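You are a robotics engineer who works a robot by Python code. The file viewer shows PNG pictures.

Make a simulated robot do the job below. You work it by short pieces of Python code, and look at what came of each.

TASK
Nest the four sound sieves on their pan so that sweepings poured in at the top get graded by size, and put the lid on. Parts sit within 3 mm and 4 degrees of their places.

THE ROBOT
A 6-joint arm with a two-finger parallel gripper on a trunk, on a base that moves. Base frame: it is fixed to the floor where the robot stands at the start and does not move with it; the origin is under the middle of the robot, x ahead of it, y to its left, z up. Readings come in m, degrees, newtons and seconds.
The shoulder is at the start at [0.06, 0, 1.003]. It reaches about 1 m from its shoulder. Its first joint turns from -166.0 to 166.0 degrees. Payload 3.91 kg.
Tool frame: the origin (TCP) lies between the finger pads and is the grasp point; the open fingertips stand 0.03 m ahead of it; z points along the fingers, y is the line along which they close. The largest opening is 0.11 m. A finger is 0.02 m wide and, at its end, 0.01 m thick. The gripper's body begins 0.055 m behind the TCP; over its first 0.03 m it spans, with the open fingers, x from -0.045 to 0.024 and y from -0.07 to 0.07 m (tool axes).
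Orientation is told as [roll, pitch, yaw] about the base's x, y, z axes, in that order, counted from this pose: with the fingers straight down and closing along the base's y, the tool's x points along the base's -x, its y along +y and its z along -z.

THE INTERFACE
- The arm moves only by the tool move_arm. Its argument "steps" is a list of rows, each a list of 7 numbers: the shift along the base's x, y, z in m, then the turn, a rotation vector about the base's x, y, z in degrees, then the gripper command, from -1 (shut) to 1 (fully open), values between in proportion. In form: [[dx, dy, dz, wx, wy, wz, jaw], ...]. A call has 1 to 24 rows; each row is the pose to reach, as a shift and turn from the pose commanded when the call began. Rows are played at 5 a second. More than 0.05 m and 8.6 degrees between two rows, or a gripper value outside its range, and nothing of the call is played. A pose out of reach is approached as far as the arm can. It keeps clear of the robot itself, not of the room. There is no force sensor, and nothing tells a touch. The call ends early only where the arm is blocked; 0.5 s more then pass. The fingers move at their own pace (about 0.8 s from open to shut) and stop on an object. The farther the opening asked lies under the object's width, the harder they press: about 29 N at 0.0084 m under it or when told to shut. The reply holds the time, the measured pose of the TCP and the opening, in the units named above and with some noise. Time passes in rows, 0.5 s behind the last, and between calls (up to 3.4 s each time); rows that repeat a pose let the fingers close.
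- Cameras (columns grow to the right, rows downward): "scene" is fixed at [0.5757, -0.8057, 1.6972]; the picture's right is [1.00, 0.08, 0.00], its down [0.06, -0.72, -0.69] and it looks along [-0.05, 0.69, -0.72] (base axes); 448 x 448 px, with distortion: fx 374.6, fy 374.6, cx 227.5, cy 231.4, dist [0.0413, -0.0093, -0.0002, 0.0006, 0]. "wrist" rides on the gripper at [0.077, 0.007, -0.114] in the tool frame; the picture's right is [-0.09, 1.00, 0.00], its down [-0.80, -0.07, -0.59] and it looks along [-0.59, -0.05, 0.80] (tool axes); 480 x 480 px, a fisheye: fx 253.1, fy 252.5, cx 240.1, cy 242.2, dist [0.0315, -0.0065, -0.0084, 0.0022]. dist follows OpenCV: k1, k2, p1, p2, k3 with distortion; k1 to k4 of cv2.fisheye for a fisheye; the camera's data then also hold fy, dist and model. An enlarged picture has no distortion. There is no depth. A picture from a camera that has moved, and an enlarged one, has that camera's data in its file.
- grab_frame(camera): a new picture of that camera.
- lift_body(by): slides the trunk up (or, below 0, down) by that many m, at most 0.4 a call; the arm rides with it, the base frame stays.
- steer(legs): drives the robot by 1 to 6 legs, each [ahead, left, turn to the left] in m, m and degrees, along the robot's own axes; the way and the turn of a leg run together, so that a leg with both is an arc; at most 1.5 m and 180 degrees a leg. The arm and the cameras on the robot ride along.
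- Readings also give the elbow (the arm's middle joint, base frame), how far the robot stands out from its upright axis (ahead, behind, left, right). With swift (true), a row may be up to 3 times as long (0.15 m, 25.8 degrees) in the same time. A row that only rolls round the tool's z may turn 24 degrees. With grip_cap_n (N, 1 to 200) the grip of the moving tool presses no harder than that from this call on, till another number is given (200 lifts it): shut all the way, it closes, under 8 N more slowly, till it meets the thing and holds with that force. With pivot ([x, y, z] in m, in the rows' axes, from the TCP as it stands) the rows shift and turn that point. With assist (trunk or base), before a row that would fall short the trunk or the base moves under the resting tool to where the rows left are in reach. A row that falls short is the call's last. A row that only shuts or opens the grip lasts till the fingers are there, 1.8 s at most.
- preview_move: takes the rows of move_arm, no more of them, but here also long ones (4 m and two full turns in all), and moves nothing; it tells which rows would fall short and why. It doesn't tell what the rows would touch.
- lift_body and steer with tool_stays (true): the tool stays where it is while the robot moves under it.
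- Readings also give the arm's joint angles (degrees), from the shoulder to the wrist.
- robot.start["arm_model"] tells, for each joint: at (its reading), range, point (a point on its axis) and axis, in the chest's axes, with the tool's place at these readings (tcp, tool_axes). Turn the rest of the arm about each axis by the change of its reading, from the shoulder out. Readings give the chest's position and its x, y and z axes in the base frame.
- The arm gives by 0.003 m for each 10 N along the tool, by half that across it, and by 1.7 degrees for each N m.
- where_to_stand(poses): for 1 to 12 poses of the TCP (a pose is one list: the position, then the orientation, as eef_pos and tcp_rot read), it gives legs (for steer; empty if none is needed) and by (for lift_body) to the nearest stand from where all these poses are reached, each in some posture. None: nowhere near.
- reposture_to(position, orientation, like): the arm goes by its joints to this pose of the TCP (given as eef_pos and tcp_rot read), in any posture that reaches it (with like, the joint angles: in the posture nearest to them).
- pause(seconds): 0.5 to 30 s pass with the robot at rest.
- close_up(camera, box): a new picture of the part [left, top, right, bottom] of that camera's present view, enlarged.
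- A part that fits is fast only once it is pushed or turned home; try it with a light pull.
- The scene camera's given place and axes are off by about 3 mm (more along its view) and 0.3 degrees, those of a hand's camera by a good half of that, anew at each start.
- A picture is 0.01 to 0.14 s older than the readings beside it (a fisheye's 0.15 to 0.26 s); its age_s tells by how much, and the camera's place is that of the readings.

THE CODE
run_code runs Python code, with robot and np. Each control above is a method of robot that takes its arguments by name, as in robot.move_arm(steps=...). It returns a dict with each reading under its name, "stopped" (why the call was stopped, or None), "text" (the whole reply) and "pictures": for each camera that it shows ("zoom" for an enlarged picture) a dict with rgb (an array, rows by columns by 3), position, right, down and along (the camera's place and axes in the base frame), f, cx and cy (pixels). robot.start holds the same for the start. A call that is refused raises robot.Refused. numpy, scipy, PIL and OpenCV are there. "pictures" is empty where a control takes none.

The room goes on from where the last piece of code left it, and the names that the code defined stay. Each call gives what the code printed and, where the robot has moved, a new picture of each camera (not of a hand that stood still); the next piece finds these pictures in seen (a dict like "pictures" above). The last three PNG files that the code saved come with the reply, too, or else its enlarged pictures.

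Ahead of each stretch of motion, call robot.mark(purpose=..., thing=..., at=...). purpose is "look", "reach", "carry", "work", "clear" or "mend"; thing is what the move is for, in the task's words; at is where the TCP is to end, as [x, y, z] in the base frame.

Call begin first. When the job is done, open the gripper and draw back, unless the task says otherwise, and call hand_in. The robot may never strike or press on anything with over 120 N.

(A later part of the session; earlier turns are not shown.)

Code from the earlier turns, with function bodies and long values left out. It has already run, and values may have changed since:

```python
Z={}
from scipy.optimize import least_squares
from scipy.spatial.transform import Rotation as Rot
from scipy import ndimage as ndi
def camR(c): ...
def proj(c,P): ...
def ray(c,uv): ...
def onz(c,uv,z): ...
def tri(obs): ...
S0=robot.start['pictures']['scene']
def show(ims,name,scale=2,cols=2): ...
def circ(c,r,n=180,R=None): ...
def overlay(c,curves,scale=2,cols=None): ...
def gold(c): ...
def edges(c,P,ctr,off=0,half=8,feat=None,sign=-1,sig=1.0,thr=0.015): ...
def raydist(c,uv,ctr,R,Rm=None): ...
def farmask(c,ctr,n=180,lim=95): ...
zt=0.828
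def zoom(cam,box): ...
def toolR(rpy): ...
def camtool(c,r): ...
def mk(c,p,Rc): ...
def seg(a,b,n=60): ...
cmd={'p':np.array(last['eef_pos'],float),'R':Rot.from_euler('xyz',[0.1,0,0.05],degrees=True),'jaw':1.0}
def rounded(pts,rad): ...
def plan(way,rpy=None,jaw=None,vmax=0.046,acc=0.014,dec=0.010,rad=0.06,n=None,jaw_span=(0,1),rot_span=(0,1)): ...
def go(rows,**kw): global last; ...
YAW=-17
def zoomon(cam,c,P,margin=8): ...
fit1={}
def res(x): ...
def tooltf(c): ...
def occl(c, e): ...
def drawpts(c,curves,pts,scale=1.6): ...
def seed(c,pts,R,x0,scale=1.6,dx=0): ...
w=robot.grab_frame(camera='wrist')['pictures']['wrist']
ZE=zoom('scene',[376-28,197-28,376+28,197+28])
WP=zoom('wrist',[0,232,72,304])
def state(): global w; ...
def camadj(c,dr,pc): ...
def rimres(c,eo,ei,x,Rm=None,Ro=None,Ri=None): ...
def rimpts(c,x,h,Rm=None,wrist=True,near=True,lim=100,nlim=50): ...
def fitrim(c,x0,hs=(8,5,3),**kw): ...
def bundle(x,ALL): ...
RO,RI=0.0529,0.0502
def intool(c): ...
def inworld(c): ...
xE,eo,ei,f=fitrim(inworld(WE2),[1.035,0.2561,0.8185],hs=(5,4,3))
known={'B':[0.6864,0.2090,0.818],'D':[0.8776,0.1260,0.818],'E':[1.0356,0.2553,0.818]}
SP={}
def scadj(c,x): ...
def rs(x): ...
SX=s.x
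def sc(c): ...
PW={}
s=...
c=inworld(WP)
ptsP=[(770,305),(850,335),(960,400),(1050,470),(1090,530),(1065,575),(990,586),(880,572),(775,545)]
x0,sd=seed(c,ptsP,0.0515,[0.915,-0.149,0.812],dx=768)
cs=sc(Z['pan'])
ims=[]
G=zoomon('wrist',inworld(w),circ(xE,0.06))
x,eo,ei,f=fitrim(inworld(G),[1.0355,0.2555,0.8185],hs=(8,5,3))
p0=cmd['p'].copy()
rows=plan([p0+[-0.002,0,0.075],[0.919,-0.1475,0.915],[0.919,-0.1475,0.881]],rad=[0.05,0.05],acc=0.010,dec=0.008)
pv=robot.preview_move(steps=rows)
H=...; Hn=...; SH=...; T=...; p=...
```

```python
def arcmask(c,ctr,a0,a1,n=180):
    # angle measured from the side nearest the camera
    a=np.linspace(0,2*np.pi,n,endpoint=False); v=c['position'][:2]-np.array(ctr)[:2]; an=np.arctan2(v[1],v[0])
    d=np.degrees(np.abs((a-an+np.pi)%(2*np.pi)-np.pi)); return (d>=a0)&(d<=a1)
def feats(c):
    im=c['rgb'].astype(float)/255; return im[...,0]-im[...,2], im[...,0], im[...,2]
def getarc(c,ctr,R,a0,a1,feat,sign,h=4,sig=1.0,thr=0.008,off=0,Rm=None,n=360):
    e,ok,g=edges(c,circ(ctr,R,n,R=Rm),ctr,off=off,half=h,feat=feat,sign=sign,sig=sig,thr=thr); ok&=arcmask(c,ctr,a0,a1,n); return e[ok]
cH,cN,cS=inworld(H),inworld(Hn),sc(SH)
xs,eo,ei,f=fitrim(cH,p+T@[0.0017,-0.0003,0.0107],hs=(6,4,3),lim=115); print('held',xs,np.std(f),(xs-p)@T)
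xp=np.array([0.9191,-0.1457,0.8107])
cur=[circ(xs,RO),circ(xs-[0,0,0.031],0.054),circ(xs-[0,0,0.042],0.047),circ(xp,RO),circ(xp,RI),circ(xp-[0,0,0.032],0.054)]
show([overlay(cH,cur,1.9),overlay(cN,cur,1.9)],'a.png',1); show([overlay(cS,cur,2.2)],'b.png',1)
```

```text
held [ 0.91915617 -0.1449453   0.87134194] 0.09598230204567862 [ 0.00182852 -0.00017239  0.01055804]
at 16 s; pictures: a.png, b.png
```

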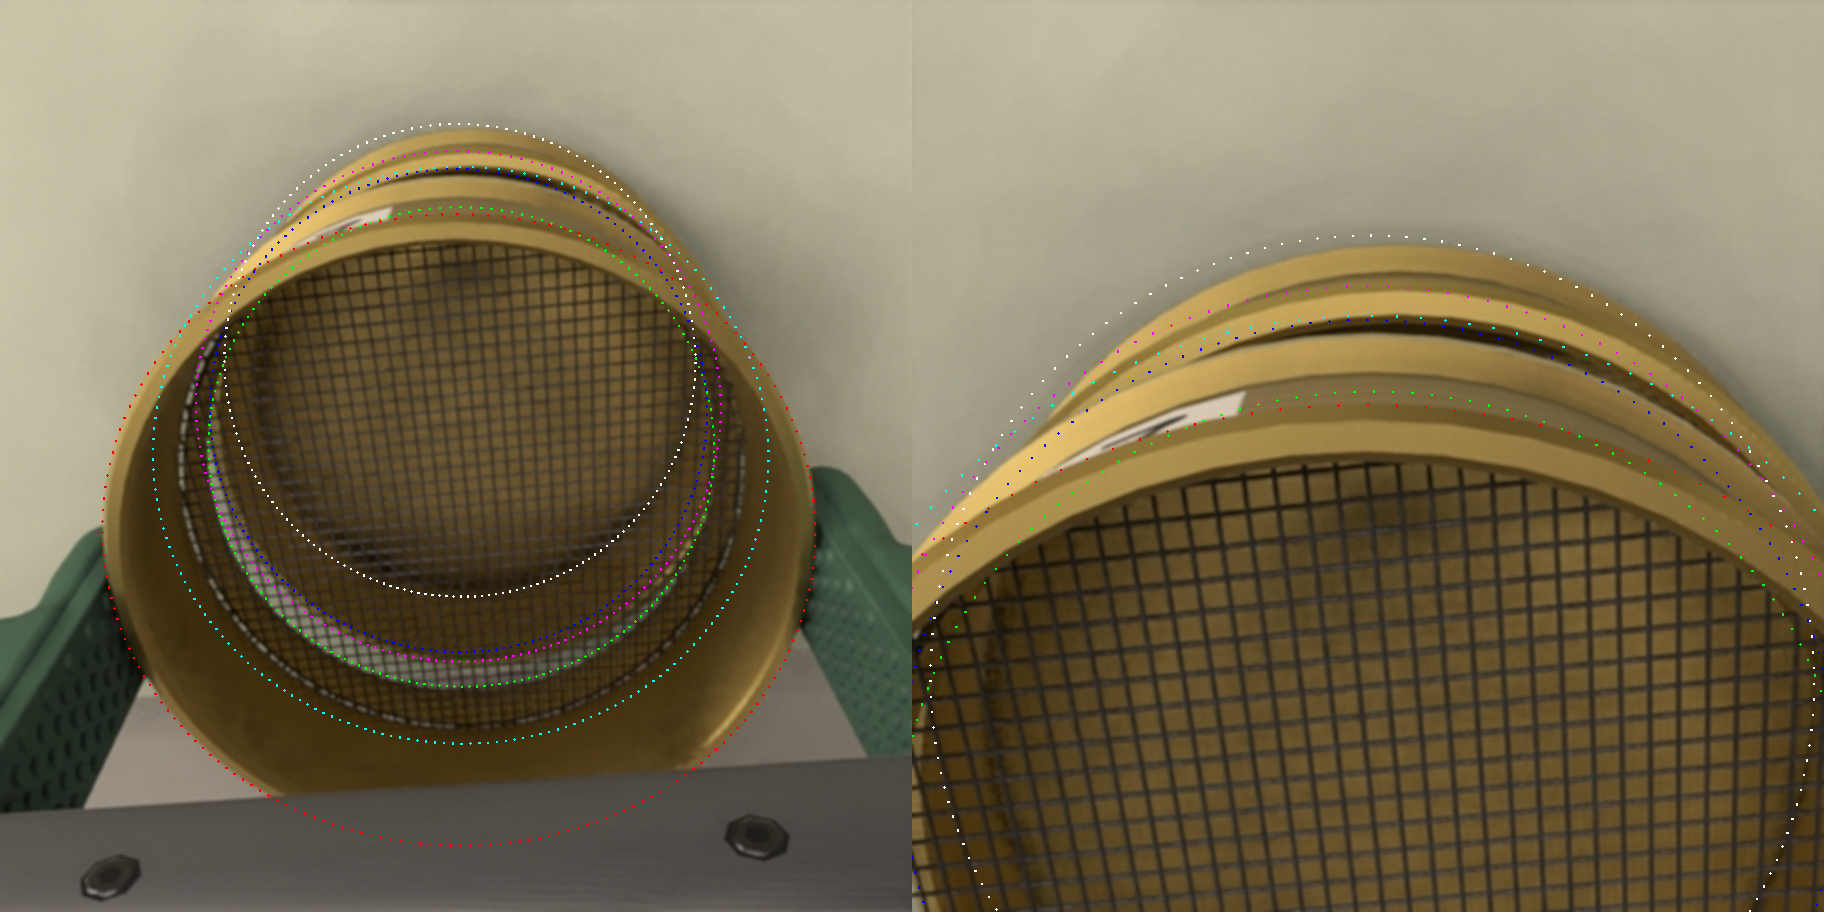

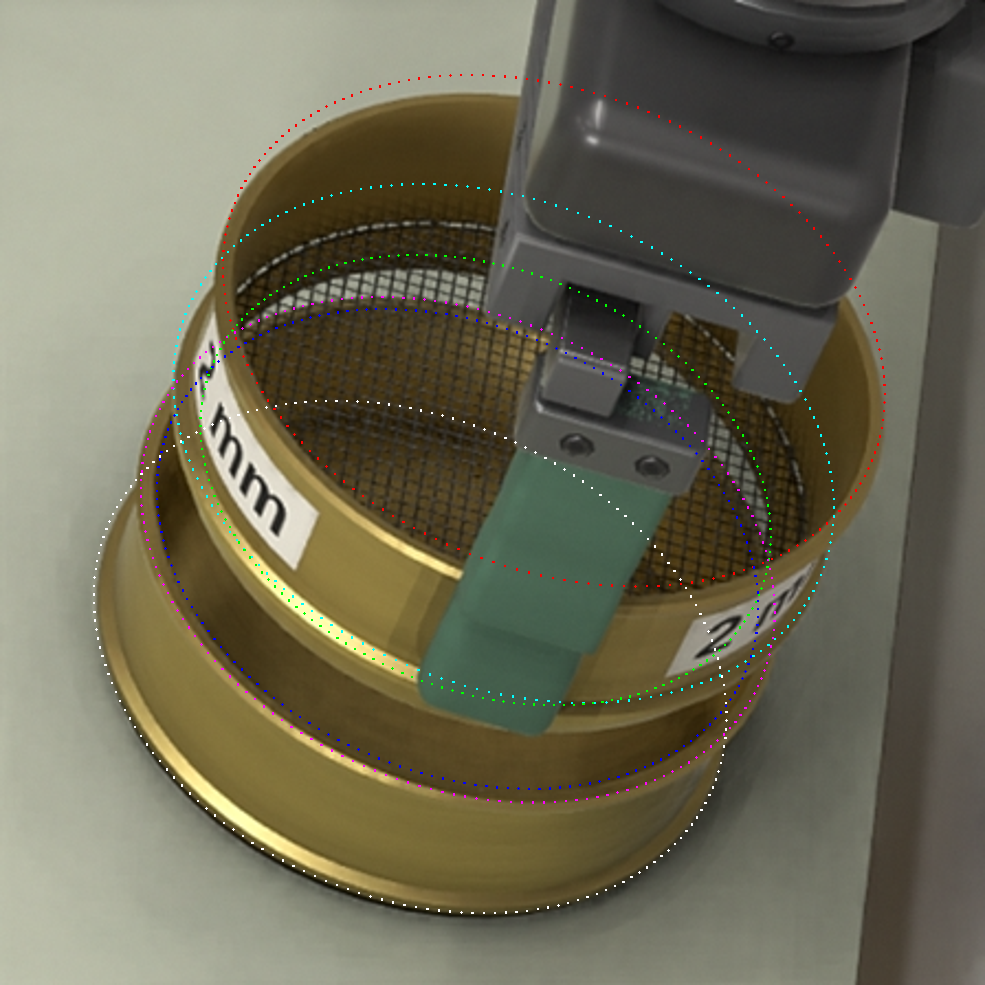

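```python
def fit_lower(cH,cN,x0,verbose=True,far=(105,180),near=(0,28)):
    x=np.array(x0,float); FH,RH,BH=feats(cH); FN,RN,BN=feats(cN)
    for h in (7,4,3):
        ef=getarc(cH,x,RO-0.0003,far[0],far[1],BH,1,h=h,sig=2.0,thr=0.004)
        en=getarc(cN,x,RI,near[0],near[1],RN,1,h=h+1,thr=0.03)
        s=least_squares(lambda x:np.r_[rimres(cH,ef,[],x)*0.5,rimres(cN,[],en,x)],x,loss='soft_l1',f_scale=0.1); x=s.x
    if verbose: print('lower',x.round(4),len(ef),len(en),np.std(s.fun).round(3))
    return x,ef,en
xpw,ef,en=fit_lower(cH,cN,[0.9196,-0.1440,0.8110])
FN,RN,BN=feats(cN)
efl=getarc(cN,xpw-[0,0,0.032],0.0532,0,42,FN,-1,h=8)
s=least_squares(lambda x:raydist(cN,efl,np.r_[x,xpw[2]-0.032],0.0532)*1e3,xpw[:2],loss='soft_l1',f_scale=0.1); print('pan flange',s.x,np.std(s.fun))
# scene: held rim
def held_scene(cS,x0):
    x=np.array(x0,float); F,Rd,B=feats(cS)
    for h in (10,5,3):
        eo=getarc(cS,x,RO,85,180,F,-1,h=h,thr=0.02); ei=getarc(cS,x,RI,0,70,Rd,1,h=h,thr=0.02)
        im=ndi.gaussian_filter(cS['rgb'].astype(float),(1,1,0)); bad=(im[...,1]-im[...,0]>12)|((np.abs(im[...,0]-im[...,2])<9)&(im[...,1]<130)); bad=ndi.binary_dilation(ndi.binary_opening(bad,iterations=3),iterations=6)
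        kf=lambda e:e[~bad[np.round(e[:,1]).astype(int),np.round(e[:,0]).astype(int)]]
        eo,ei=kf(eo),kf(ei)
        s=least_squares(lambda x:rimres(cS,eo,ei,np.r_[x,x0[2]],Ro=RO+0.0002),x[:2],loss='soft_l1',f_scale=0.1); x=np.r_[s.x,x0[2]]
    print('held by scene',x.round(4),len(eo),len(ei),np.std(s.fun).round(3)); return x,eo,ei
xss,eo2,ei2=held_scene(cS,xs+[0,-0.004,0])
c,eo,ei=SP['pan']; c=sc(c)
s=least_squares(lambda x:rimres(c,eo,ei,np.r_[x,xpw[2]],Ro=RO+0.0002),xp[:2],loss='soft_l1',f_scale=0.1); xps=np.r_[s.x,xpw[2]]
print('pan by scene',xps,np.std(s.fun))
print('offset wrist',((xpw-xs)*1e3).round(2),'scene',((xps-xss)*1e3).round(2))
show([drawpts(cH,[circ(xpw,RO)],[ef],1.9),drawpts(cN,[circ(xpw,RO),circ(xpw,RI)],[en,efl],1.9)],'a.png',1)
show([drawpts(cS,[circ(xss,RO),circ(xss-[0,0,0.031],0.0533),circ(xss-[0,0,0.042],0.047),circ(xss-[0,0,0.042],0.0488)],[eo2,ei2],2.2)],'b.png',1)
```

```text
lower [ 0.9195 -0.1425  0.8138] 129 50 0.14
pan flange [ 0.92000974 -0.14271408] 0.024029056816944148
held by scene [ 0.9178 -0.1491  0.8713] 117 103 0.122
pan by scene [ 0.91793377 -0.14805962  0.81384621] 0.08680754580911744
offset wrist [  0.36   2.42 -57.5 ] scene [  0.15   1.03 -57.5 ]
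at 16 s; pictures: a.png, b.png
```

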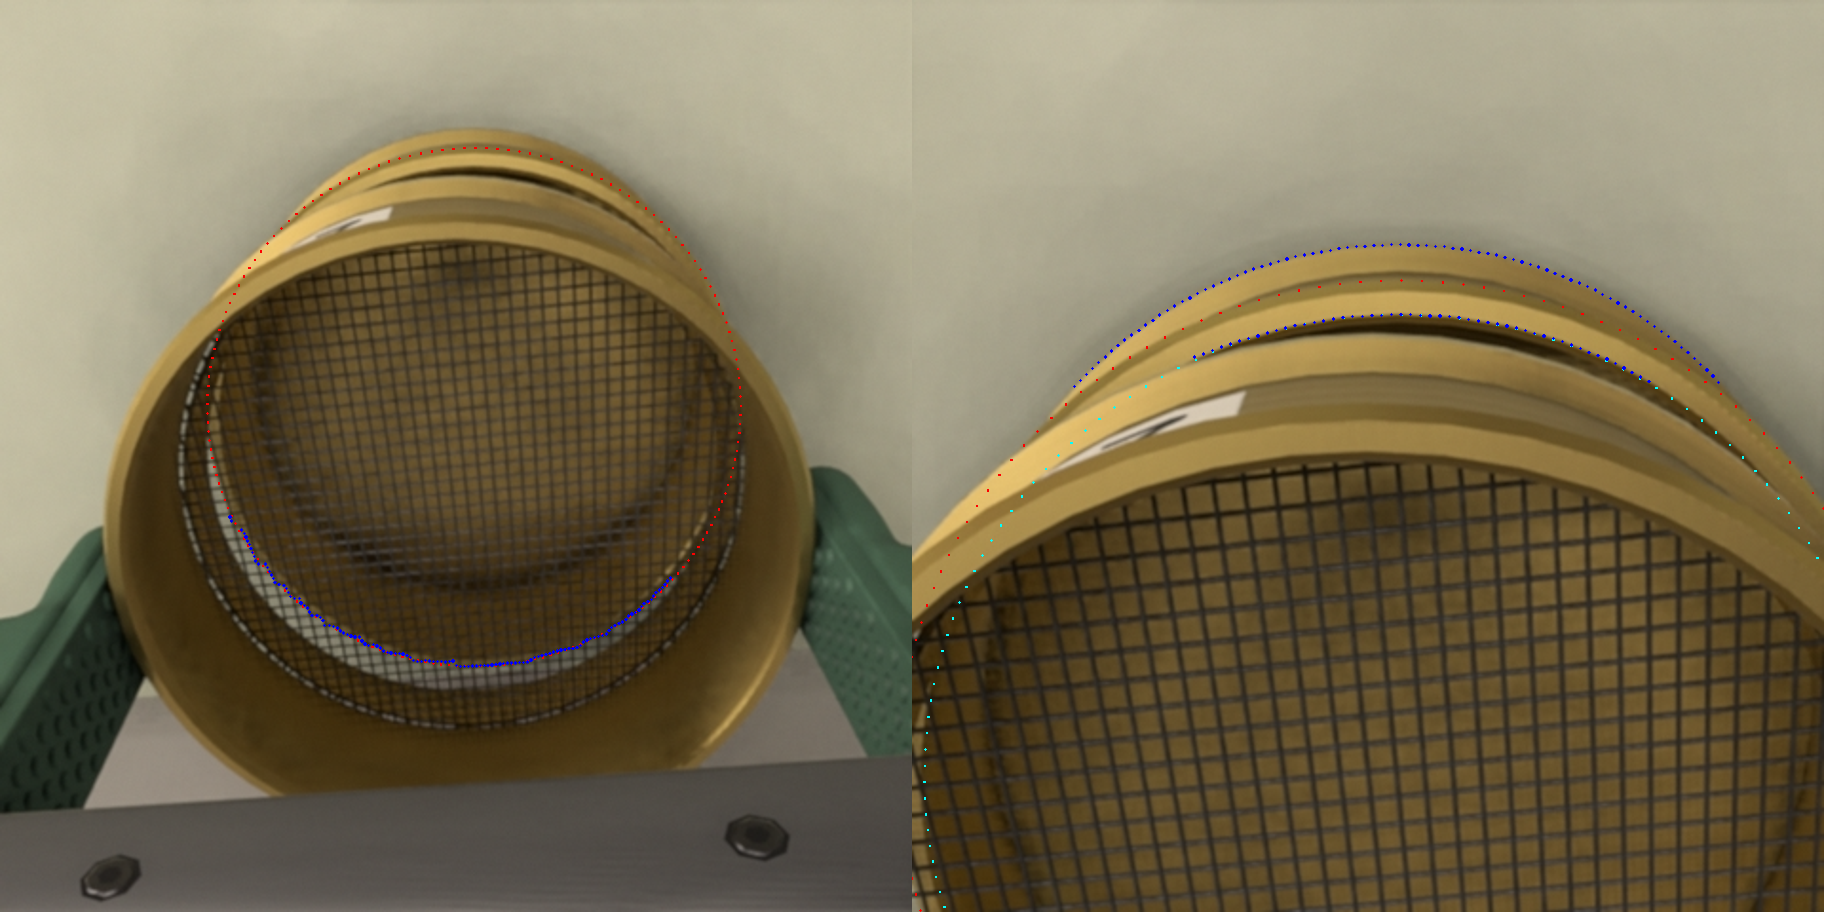

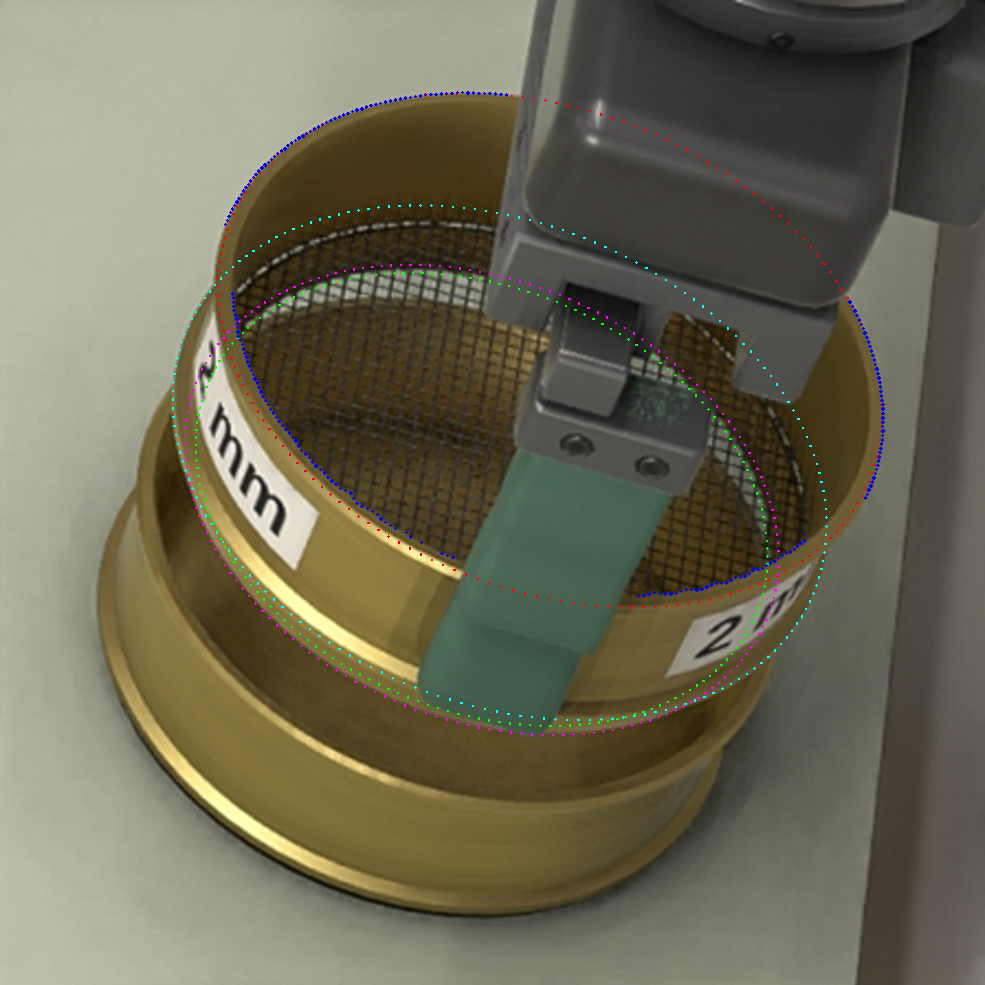

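```python
def look_pair(xl0,Hprev=None,lower_scene=None,near=(0,28)):
    global p,T,H,Hn,SH,cH,cN,cS
    p,T=state()
    H=zoom('wrist',[135,90,340,295]); Hn=zoom('wrist',[180,95,295,170])
    SH=zoomon('scene',sc(S0),np.vstack([circ([xl0[0],xl0[1]-0.003,p[2]],0.056),circ([xl0[0],xl0[1]-0.003,xl0[2]-0.035],0.056)]),margin=3)
    cH,cN,cS=inworld(H),inworld(Hn),sc(SH)
    xs,eo,ei,f=fitrim(cH,p+T@inhand,hs=(8,4,3),lim=115); print('held',xs.round(4),np.std(f).round(3),'in tool',((xs-p)@T).round(4))
    return xs
inhand=(xs-p)@T
p0=cmd['p'].copy(); rows=plan([p0+[0.0007,0.0023,-0.005],p0+[0.0007,0.0023,-0.0145]],rad=0.004,vmax=0.008,acc=0.006,dec=0.004)
r=go(rows)
xs=look_pair(xpw)
FN,RN,BN=feats(cN); zl=0.8123
efl=getarc(cN,np.r_[xpw[:2],zl-0.032],0.0532,0,35,FN,-1,h=10)
s=least_squares(lambda x:raydist(cN,efl,np.r_[x,zl-0.032],0.0532)*1e3,xpw[:2],loss='soft_l1',f_scale=0.1); print('pan flange',s.x,np.std(s.fun),'offset',(s.x-xs[:2])*1e3)
xss,eo2,ei2=held_scene(cS,xs+[-0.0013,-0.004,0])
c,eo,ei=SP['pan']; c=sc(c)
s=least_squares(lambda x:rimres(c,eo,ei,np.r_[x,zl],Ro=RO+0.0002),xp[:2],loss='soft_l1',f_scale=0.1); xps=np.r_[s.x,zl]
print('scene offset',((xps-xss)*1e3).round(2))
show([H['rgb'],drawpts(cN,[],[efl],1)],'a.png',1.6); show([SH['rgb']],'b.png',2.2)
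```

```text
rows 4 stopped None t 17.3 pos [0.9218, -0.1434, 0.8662] rot [-0.1, 0.2, -17.1] grip 0.1061 | cmd [ 0.9197 -0.1452  0.8665] [  0.  -0. -17.] err mm [ 2.1  1.8 -0.3] joints [19.3, 65.8, 0.0, 41.0, -0.2, 73.2, -2.2] chest [0.221, 0.1492, 1.0029]
tool by camera [ 0.9221 -0.1425  0.8668] [ -0.17   0.1  -16.84] minus cmd mm [2.4 2.7 0.3]
held [ 0.9204 -0.1422  0.8562] 0.109 in tool [ 0.0018 -0.0002  0.0106]
pan flange [ 0.92111662 -0.14448337] 0.0188991602878816 offset [ 0.76589736 -2.29095554]
held by scene [ 0.9177 -0.1453  0.8562] 117 105 0.103
scene offset [  0.84  -1.46 -43.88]
at 17 s; pictures: scene, wrist, a.png, b.png
```

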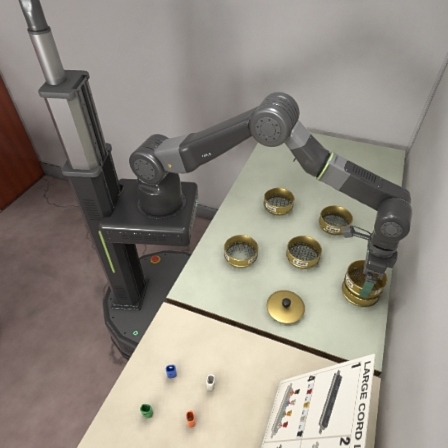

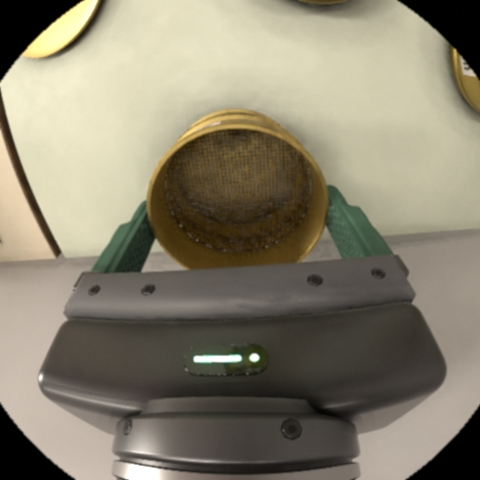

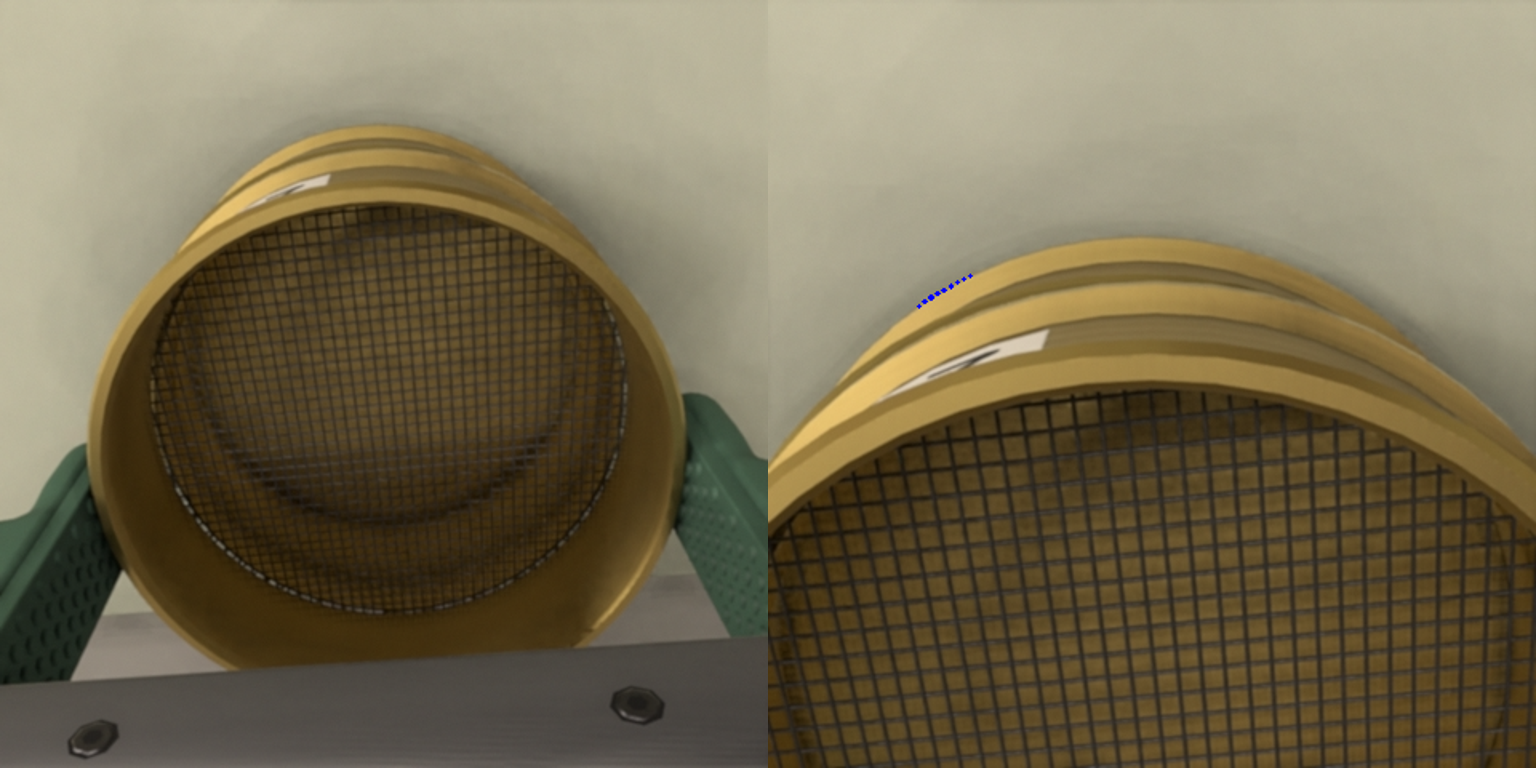

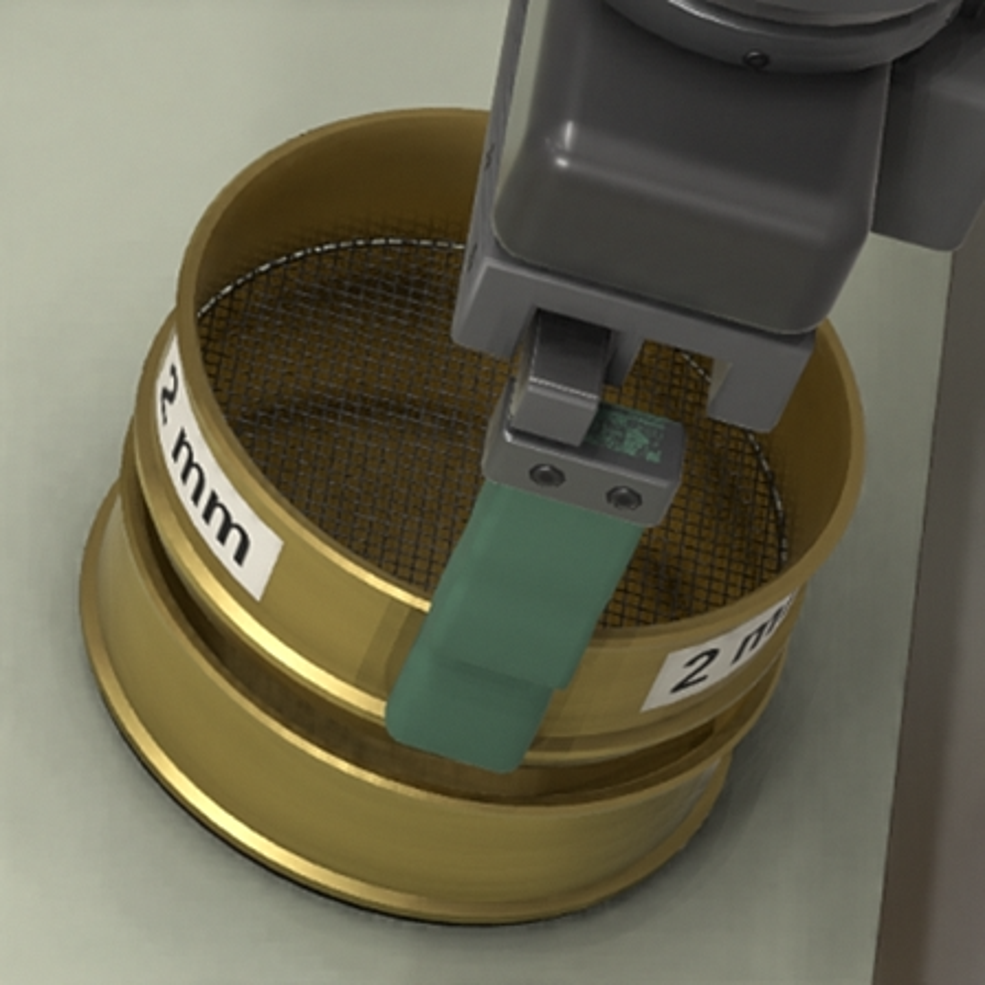

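```python
def fit_flange(cN,x0,z,R=0.0532,arc=35,hs=(22,10,4)):
    FN,RN,BN=feats(cN); x=np.array(x0[:2],float)
    for h in hs:
        e=getarc(cN,np.r_[x,z],R,0,arc,BN,1,h=h,thr=0.02)
        s=least_squares(lambda x:raydist(cN,e,np.r_[x,z],R)*1e3,x,loss='soft_l1',f_scale=0.1); x=s.x
    print('flange',x.round(4),len(e),np.std(s.fun).round(3)); return x,e
xf,efl=fit_flange(cN,[0.9211,-0.1445],zl-0.032,arc=32); print('offset',(xf-xs[:2])*1e3)
show([drawpts(cN,[circ(np.r_[xf,zl-0.032],0.0532)],[efl],1.9)],'a.png',1)
```

```text
flange [ 0.9235 -0.1425] 40 0.29
offset [ 3.17471958 -0.34413181]
at 17 s; pictures: a.png
```

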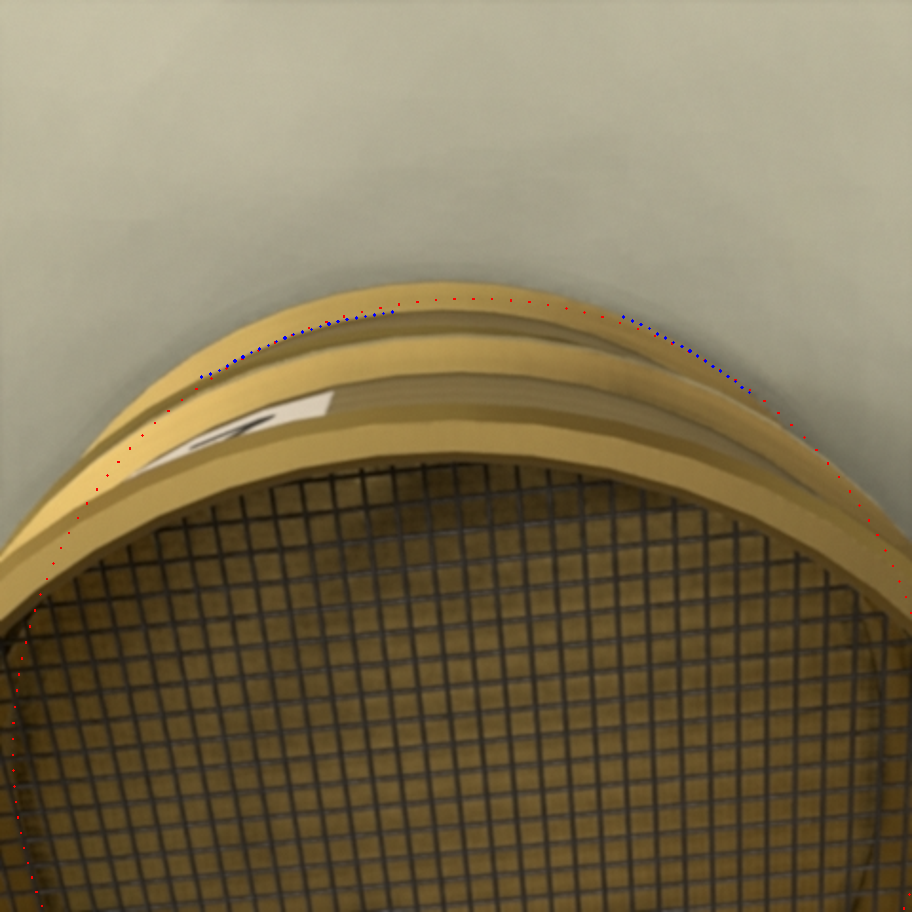

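```python
def topsil(c,cols):
    F=ndi.gaussian_filter(feats(c)[0],1.0); out=[]
    for u in cols:
        f=F[:,u]; j=np.argmax(f>0.22)
        if j<10: continue
        lo=np.median(f[j-9:j-4]); hi=np.median(f[j+3:j+6]); m=(lo+hi)/2
        k=j-5+np.argmax(f[j-5:j+6]>m); out.append([u,k-1+(m-f[k-1])/(f[k]-f[k-1])])
    return np.array(out)
def fit_flange(cN,x0,z,R=0.0532,cols=range(70,370,4)):
    e=topsil(cN,cols)
    s=least_squares(lambda x:raydist(cN,e,np.r_[x,z],R)*1e3,x0[:2],loss='soft_l1',f_scale=0.05); x=s.x
    print('flange',x.round(4),len(e),np.std(s.fun).round(3)); return x,e
xf,efl=fit_flange(cN,[0.9211,-0.1445],zl-0.032); print('offset',(xf-xs[:2])*1e3)
show([drawpts(cN,[circ(np.r_[xf,zl-0.032],0.0532)],[efl],1.9)],'a.png',1)
```

```text
flange [ 0.9211 -0.1445] 75 0.02
offset [ 0.75792012 -2.33895482]
at 17 s; pictures: a.png
```

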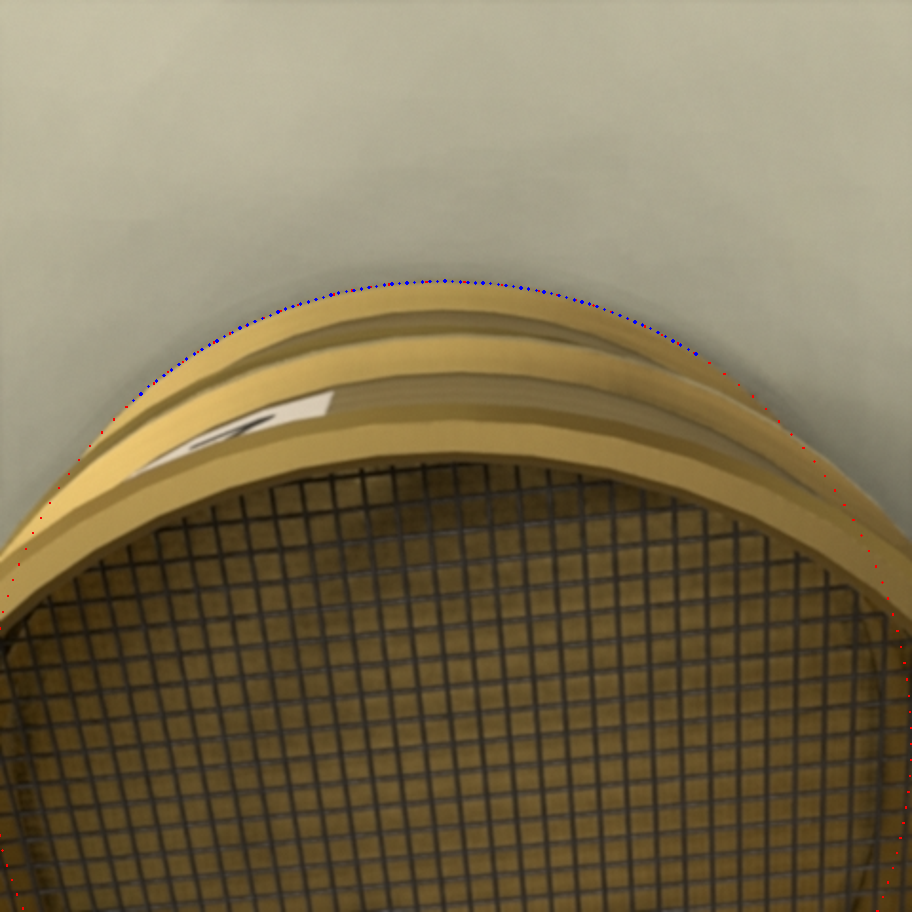

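```python
rows=[[0.0004,-0.0008,-0.0004,0,0,0,-1],[0.0006,-0.0013,-0.0015,0,0,0,-1],[0.0006,-0.0013,-0.004,0,0,0,-1],[0.0006,-0.0013,-0.0075,0,0,0,-1],[0.0006,-0.0013,-0.0105,0,0,0,-1],[0.0006,-0.0013,-0.012,0,0,0,-1]]
r=go(rows)
xs=look_pair(xpw)
xf,efl=fit_flange(cN,[0.9211,-0.1445],zl-0.032,cols=range(130,350,4)); print('offset',(xf-xs[:2])*1e3)
xss,eo2,ei2=held_scene(cS,xs+[-0.0013,-0.004,0]); print('scene offset',((xps-xss)*1e3).round(2))
show([H['rgb'],drawpts(cN,[],[efl],1)],'a.png',1.6); show([overlay(cS,[circ(xps-[0,0,0.032],0.0535,60)],2.2)],'b.png',1)
```

```text
rows 6 stopped None t 18.8 pos [0.9221, -0.145, 0.8557] rot [-0.3, 0.1, -17.1] grip 0.1061 | cmd [ 0.9203 -0.1465  0.8545] [  0.  -0. -17.] err mm [1.8 1.5 1.2] joints [19.4, 66.7, 0.0, 41.0, -0.3, 72.3, -2.2] chest [0.2207, 0.1493, 1.003]
tool by camera [ 0.9212 -0.1442  0.856 ] [ -0.3    0.04 -16.85] minus cmd mm [0.9 2.3 1.5]
held [ 0.9194 -0.144   0.8454] 0.112 in tool [ 0.0018 -0.0002  0.0106]
flange [ 0.9196 -0.1447] 55 0.019
offset [ 0.20265292 -0.76273606]
held by scene [ 0.9182 -0.1469  0.8454] 117 107 0.114
scene offset [  0.4    0.11 -33.08]
at 19 s; pictures: scene, wrist, a.png, b.png
```

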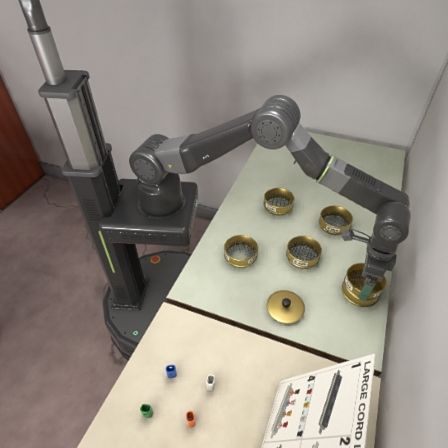

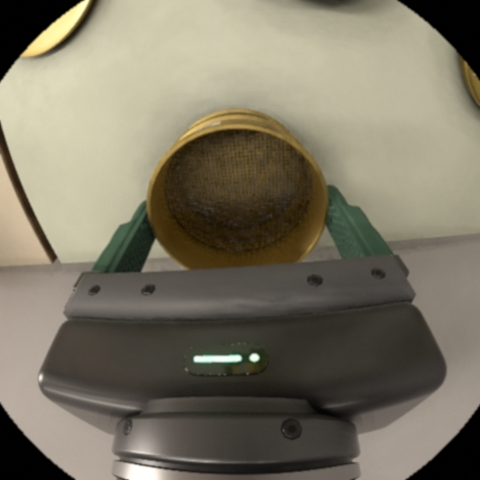

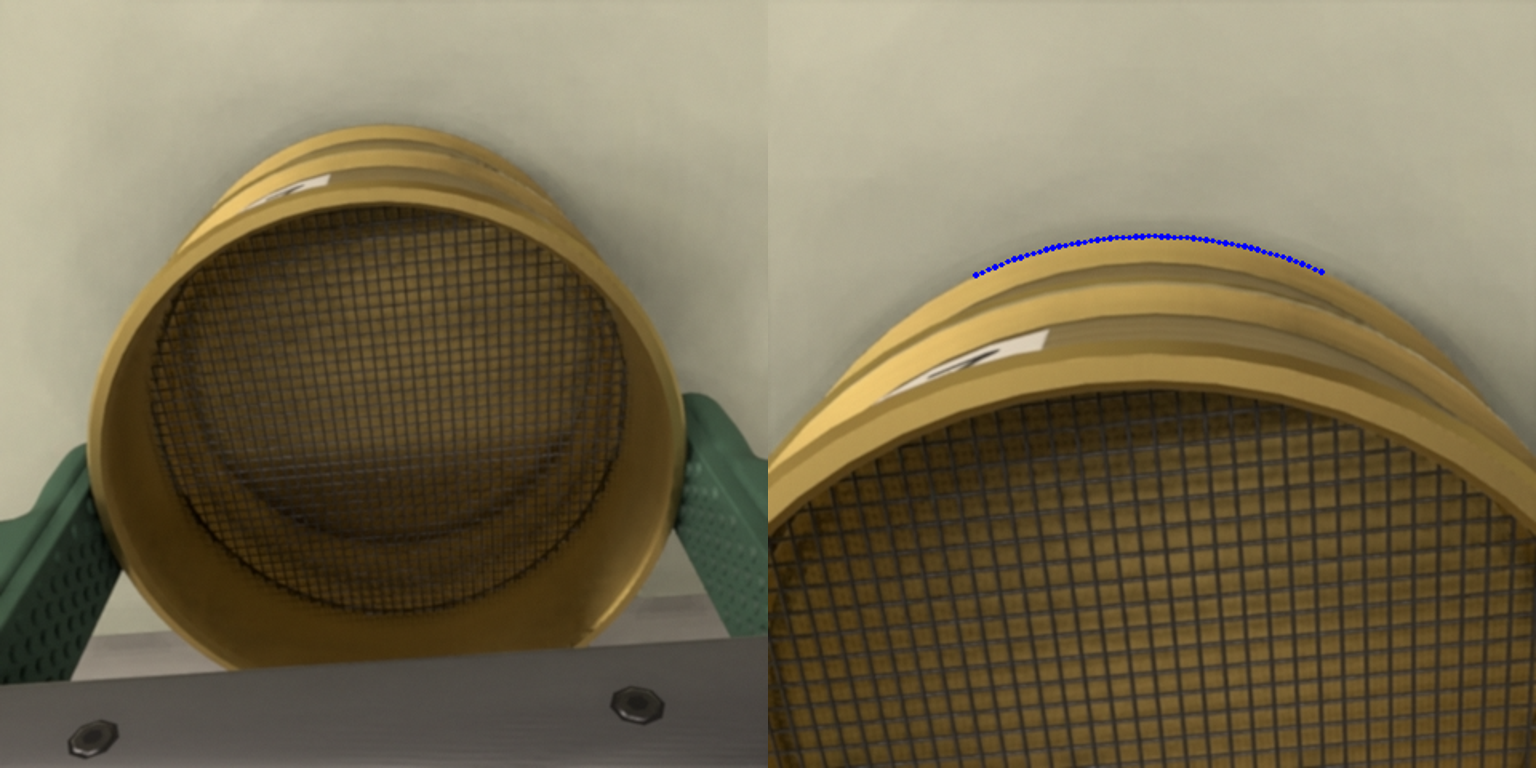

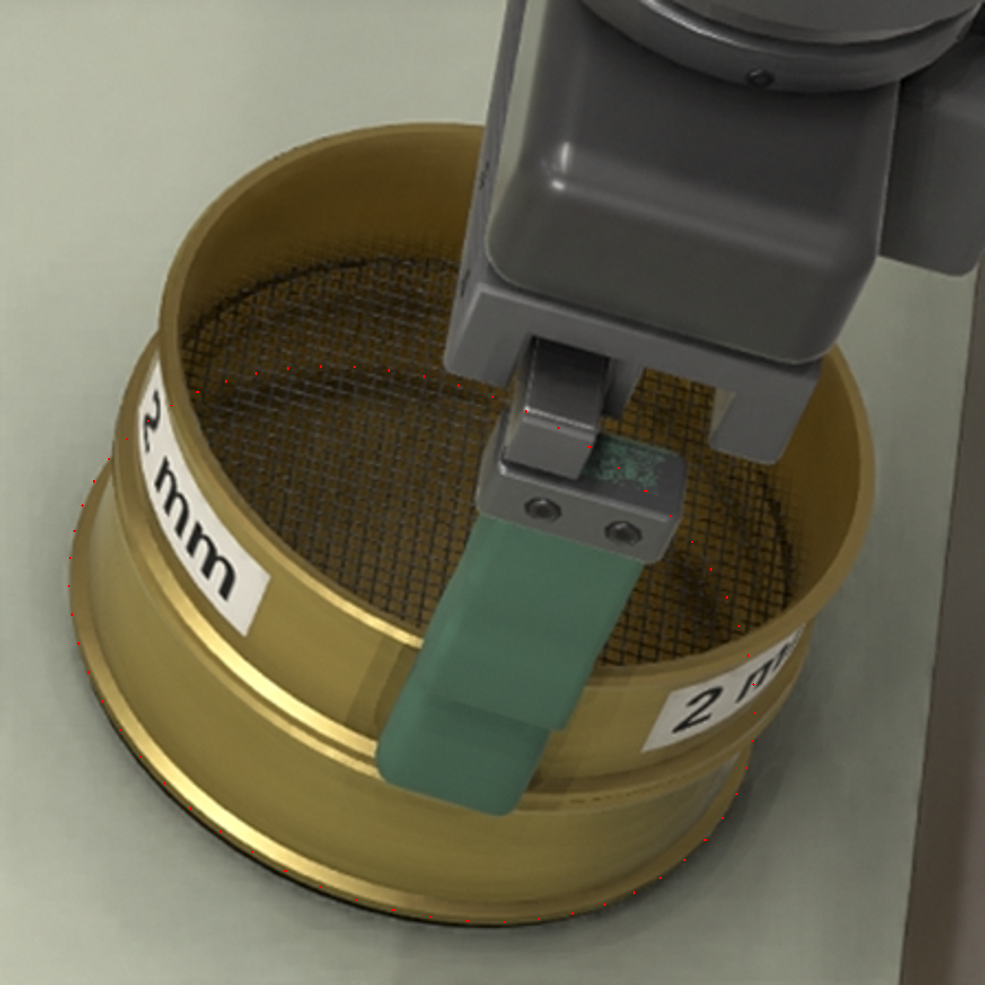

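```python
xss_held=xss.copy(); cmd_seat=[cmd['p'].copy()]
def hold(rows,n=1): return rows+[list(rows[-1]) for _ in range(n)]
def release_and_go(way,**kw):
    # first row only opens; then straight up and on along the way
    cmd['jaw']=1.0
    return [[0,0,0,0,0,0,1.0]]+plan(way,**kw)
robot.mark(purpose='clear',thing='2 mm sieve',at=[0.920,-0.145,0.856])
r=go([[0,0,0,0,0,0,1.0]]); p,T=state()
H=zoom('wrist',[135,90,340,295]); x,eo,ei,f=fitrim(inworld(H),xs,hs=(8,4,3),lim=115); print('released, in tool',((x-p)@T).round(4))
SH=zoom('scene',[338,256,392,310]); x2,_,_=held_scene(sc(SH),xss); print('shift in scene',(x2-xss)*1e3)
if abs(((x-p)@T)[1])<0.0015:
    robot.mark(purpose='reach',thing='4 mm sieve',at=[0.8776,0.126,0.829])
    p0=cmd['p'].copy()
    rows=hold(plan([p0+[0,0,0.062],[0.876,0.124,0.895],[0.876,0.124,0.862]],rad=[0.036,0.06],acc=0.010,dec=0.007))
    print(np.array(rows)[:6,:3])
    r=go(rows); p,T=state()
    G=zoomon('wrist',inworld(w),circ([0.8776,0.126,0.818],0.060))
    xD,eo,ei,f=fitrim(inworld(G),[0.8776,0.126,0.818],hs=(12,6,3)); print(xD,len(eo),len(ei),np.std(f),'in tool',(xD-p)@T)
    SH=zoom('scene',[338,256,392,310])
    show([drawpts(inworld(G),[circ(xD,RO)],[eo,ei],2)],'a.png',1); show([SH['rgb']],'b.png',2)
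```

```text
rows 1 stopped None t 19.5 pos [0.9216, -0.1445, 0.8541] rot [-0.2, 0.2, -17.1] grip 0.11 | cmd [ 0.9203 -0.1465  0.8545] [  0.  -0. -17.] err mm [ 1.3  2.  -0.4] joints [19.4, 66.8, 0.0, 41.0, -0.3, 72.3, -2.2] chest [0.2209, 0.1492, 1.0028]
tool by camera [ 0.9229 -0.143   0.855 ] [ -0.26   0.24 -16.75] minus cmd mm [2.6 3.5 0.5]
released, in tool [ 0.0017 -0.0002  0.0105]
held by scene [ 0.9182 -0.1469  0.8454] 117 106 0.112
shift in scene [0.00211569 0.02801918 0.        ]
[[ 0.       0.       0.00546]
 [ 0.       0.       0.02069]
 [-0.00061  0.0037   0.04518]
 [-0.00537  0.0328   0.05934]
 [-0.01243  0.07588  0.05597]
 [-0.01976  0.12065  0.05241]]
rows 14 stopped None t 23.1 pos [0.8788, 0.1246, 0.8617] rot [-0.3, 0.2, -17.1] grip 0.11 | cmd [0.876 0.124 0.862] [  0.  -0. -17.] err mm [ 2.8  0.6 -0.3] joints [-3.8, 53.5, 0.0, 68.2, -0.2, 58.5, 21.0] chest [0.2212, 0.1514, 1.0021]
tool by camera [0.878  0.1257 0.862 ] [ -0.34   0.24 -16.85] minus cmd mm [2.  1.7 0. ]
[0.87720281 0.12644387 0.81979334] 97 50 0.11418277167227484 in tool [0.00076066 0.00069153 0.0422309 ]
at 23 s; pictures: scene, wrist, a.png, b.png
```

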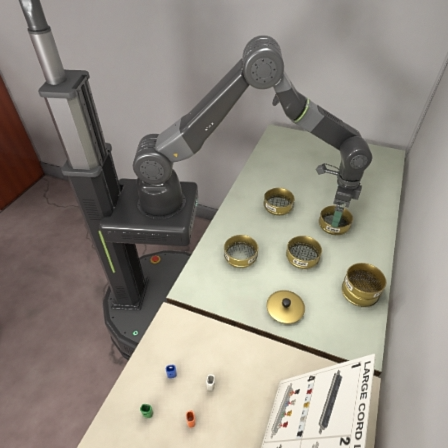

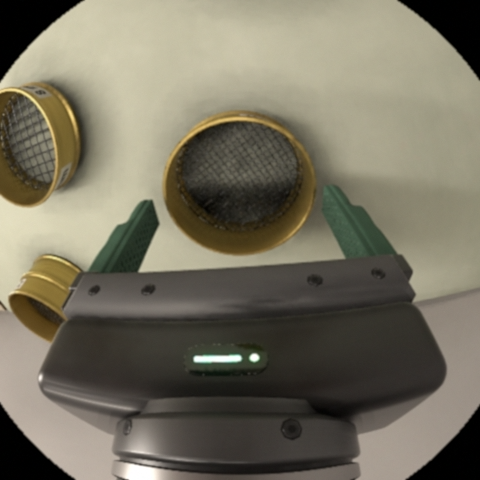

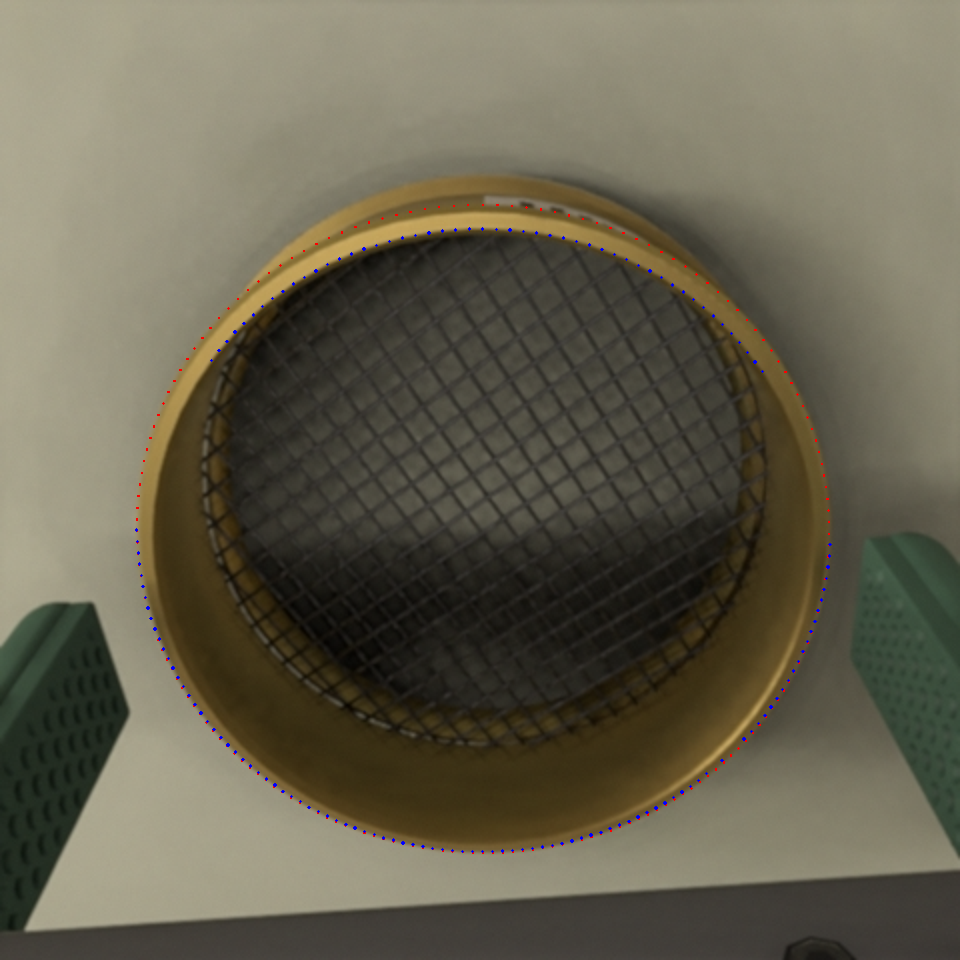

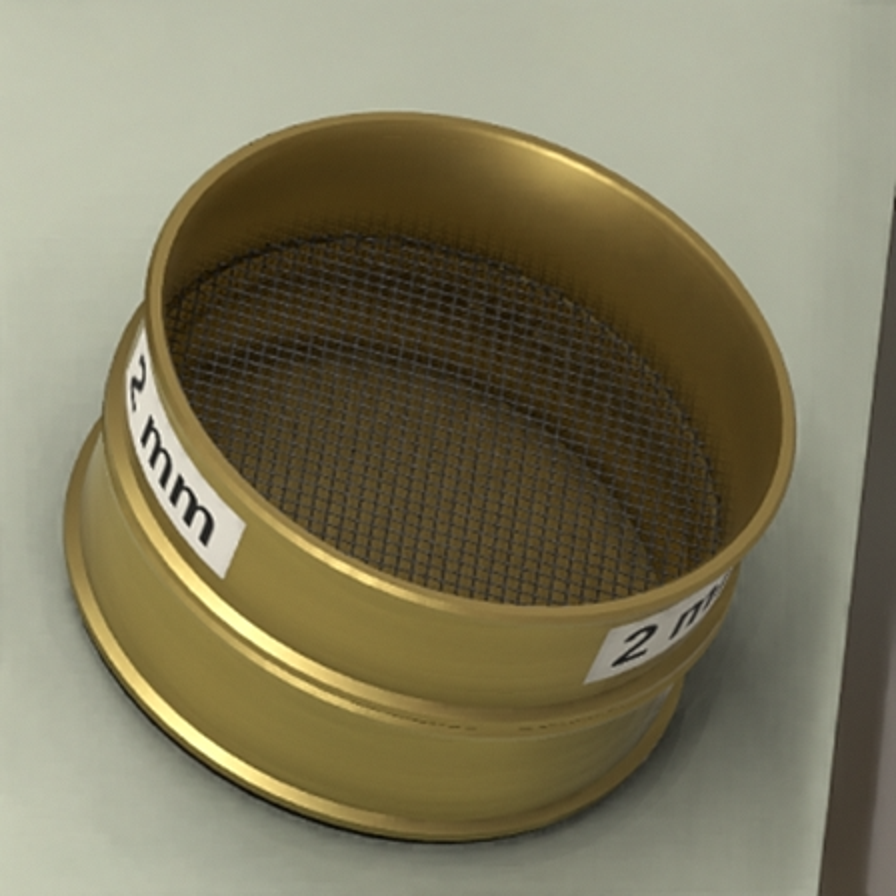

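```python
x1,_,_=held_scene(sc(SH),xss); print('stack shift',(x1-xss)*1e3); top_scene=[xps.copy(),x1.copy()]
ex=np.array([np.cos(np.radians(YAW)),np.sin(np.radians(YAW)),0]); ey=np.array([-ex[1],ex[0],0])
def descend_grasp(xt,gain=0.5,depth=0.0108):
    global p,T,G
    q=(xt-p)@T
    d=ey*(q[1]+0.00003)*gain+ex*(-q[0]+0.0005)*0.7; dz=-(q[2]-depth); print('correction mm',(d*1e3).round(2),dz)
    p0=cmd['p'].copy()
    rows=plan([p0+d+[0,0,-0.007],p0+d+[0,0,dz]],rad=0.005,vmax=0.012,acc=0.007,dec=0.004)
    r=go(rows); p,T=state()
    G=zoom('wrist',[135,90,340,295])
    x,eo,ei,f=fitrim(inworld(G),p+T@[0.0005,-0.0002,depth],hs=(12,6,3),lim=115); q=(x-p)@T; print('in tool',q.round(4),np.std(f).round(3))
    return q
robot.mark(purpose='reach',thing='4 mm sieve',at=[0.8772,0.1262,0.830])
q=descend_grasp(xD)
if abs(q[1])<0.0021 and abs(q[2]-0.0108)<0.003 and abs(q[0])<0.004:
    r=go([[0,0,0,0,0,0,-1.0]]); p,T=state()
    G=zoom('wrist',[135,90,340,295]); x,eo,ei,f=fitrim(inworld(G),p+T@q,hs=(8,5,3),lim=115); inhand=(x-p)@T; print('in hand',inhand.round(4),np.std(f))
show([G['rgb']],'a.png',1.6)
```

```text
held by scene [ 0.9182 -0.1469  0.8454] 190 140 0.083
stack shift [ 0.00825615 -0.00841842  0.        ]
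correction mm [-0.07  0.4   0.  ] -0.0314309037520529
rows 5 stopped None t 24.4 pos [0.8779, 0.1263, 0.8309] rot [-0.3, 0.2, -17.1] grip 0.11 | cmd [0.8759 0.1244 0.8306] [  0.  -0. -17.] err mm [2.  1.9 0.3] joints [-3.9, 56.1, 0.0, 68.9, -0.2, 55.1, 21.1] chest [0.2212, 0.1514, 1.0021]
tool by camera [0.8774 0.1255 0.83  ] [ -0.33   0.2  -16.92] minus cmd mm [ 1.5  1.1 -0.6]
in tool [ 0.0001 -0.      0.0126] 0.119
rows 1 stopped None t 25.5 pos [0.8778, 0.1262, 0.831] rot [-0.1, -0.1, -17.0] grip 0.1053 | cmd [0.8759 0.1244 0.8306] [  0.  -0. -17.] err mm [1.9 1.8 0.4] joints [-3.9, 56.0, 0.0, 69.2, -0.3, 54.7, 21.2] chest [0.2213, 0.1514, 1.0021]
tool by camera [0.8771 0.1264 0.8319] [ -0.22  -0.19 -16.93] minus cmd mm [1.2 2.  1.3]
in hand [-0.0007 -0.0002  0.0117] 0.11990389483343741
at 26 s; pictures: scene, wrist, a.png
```

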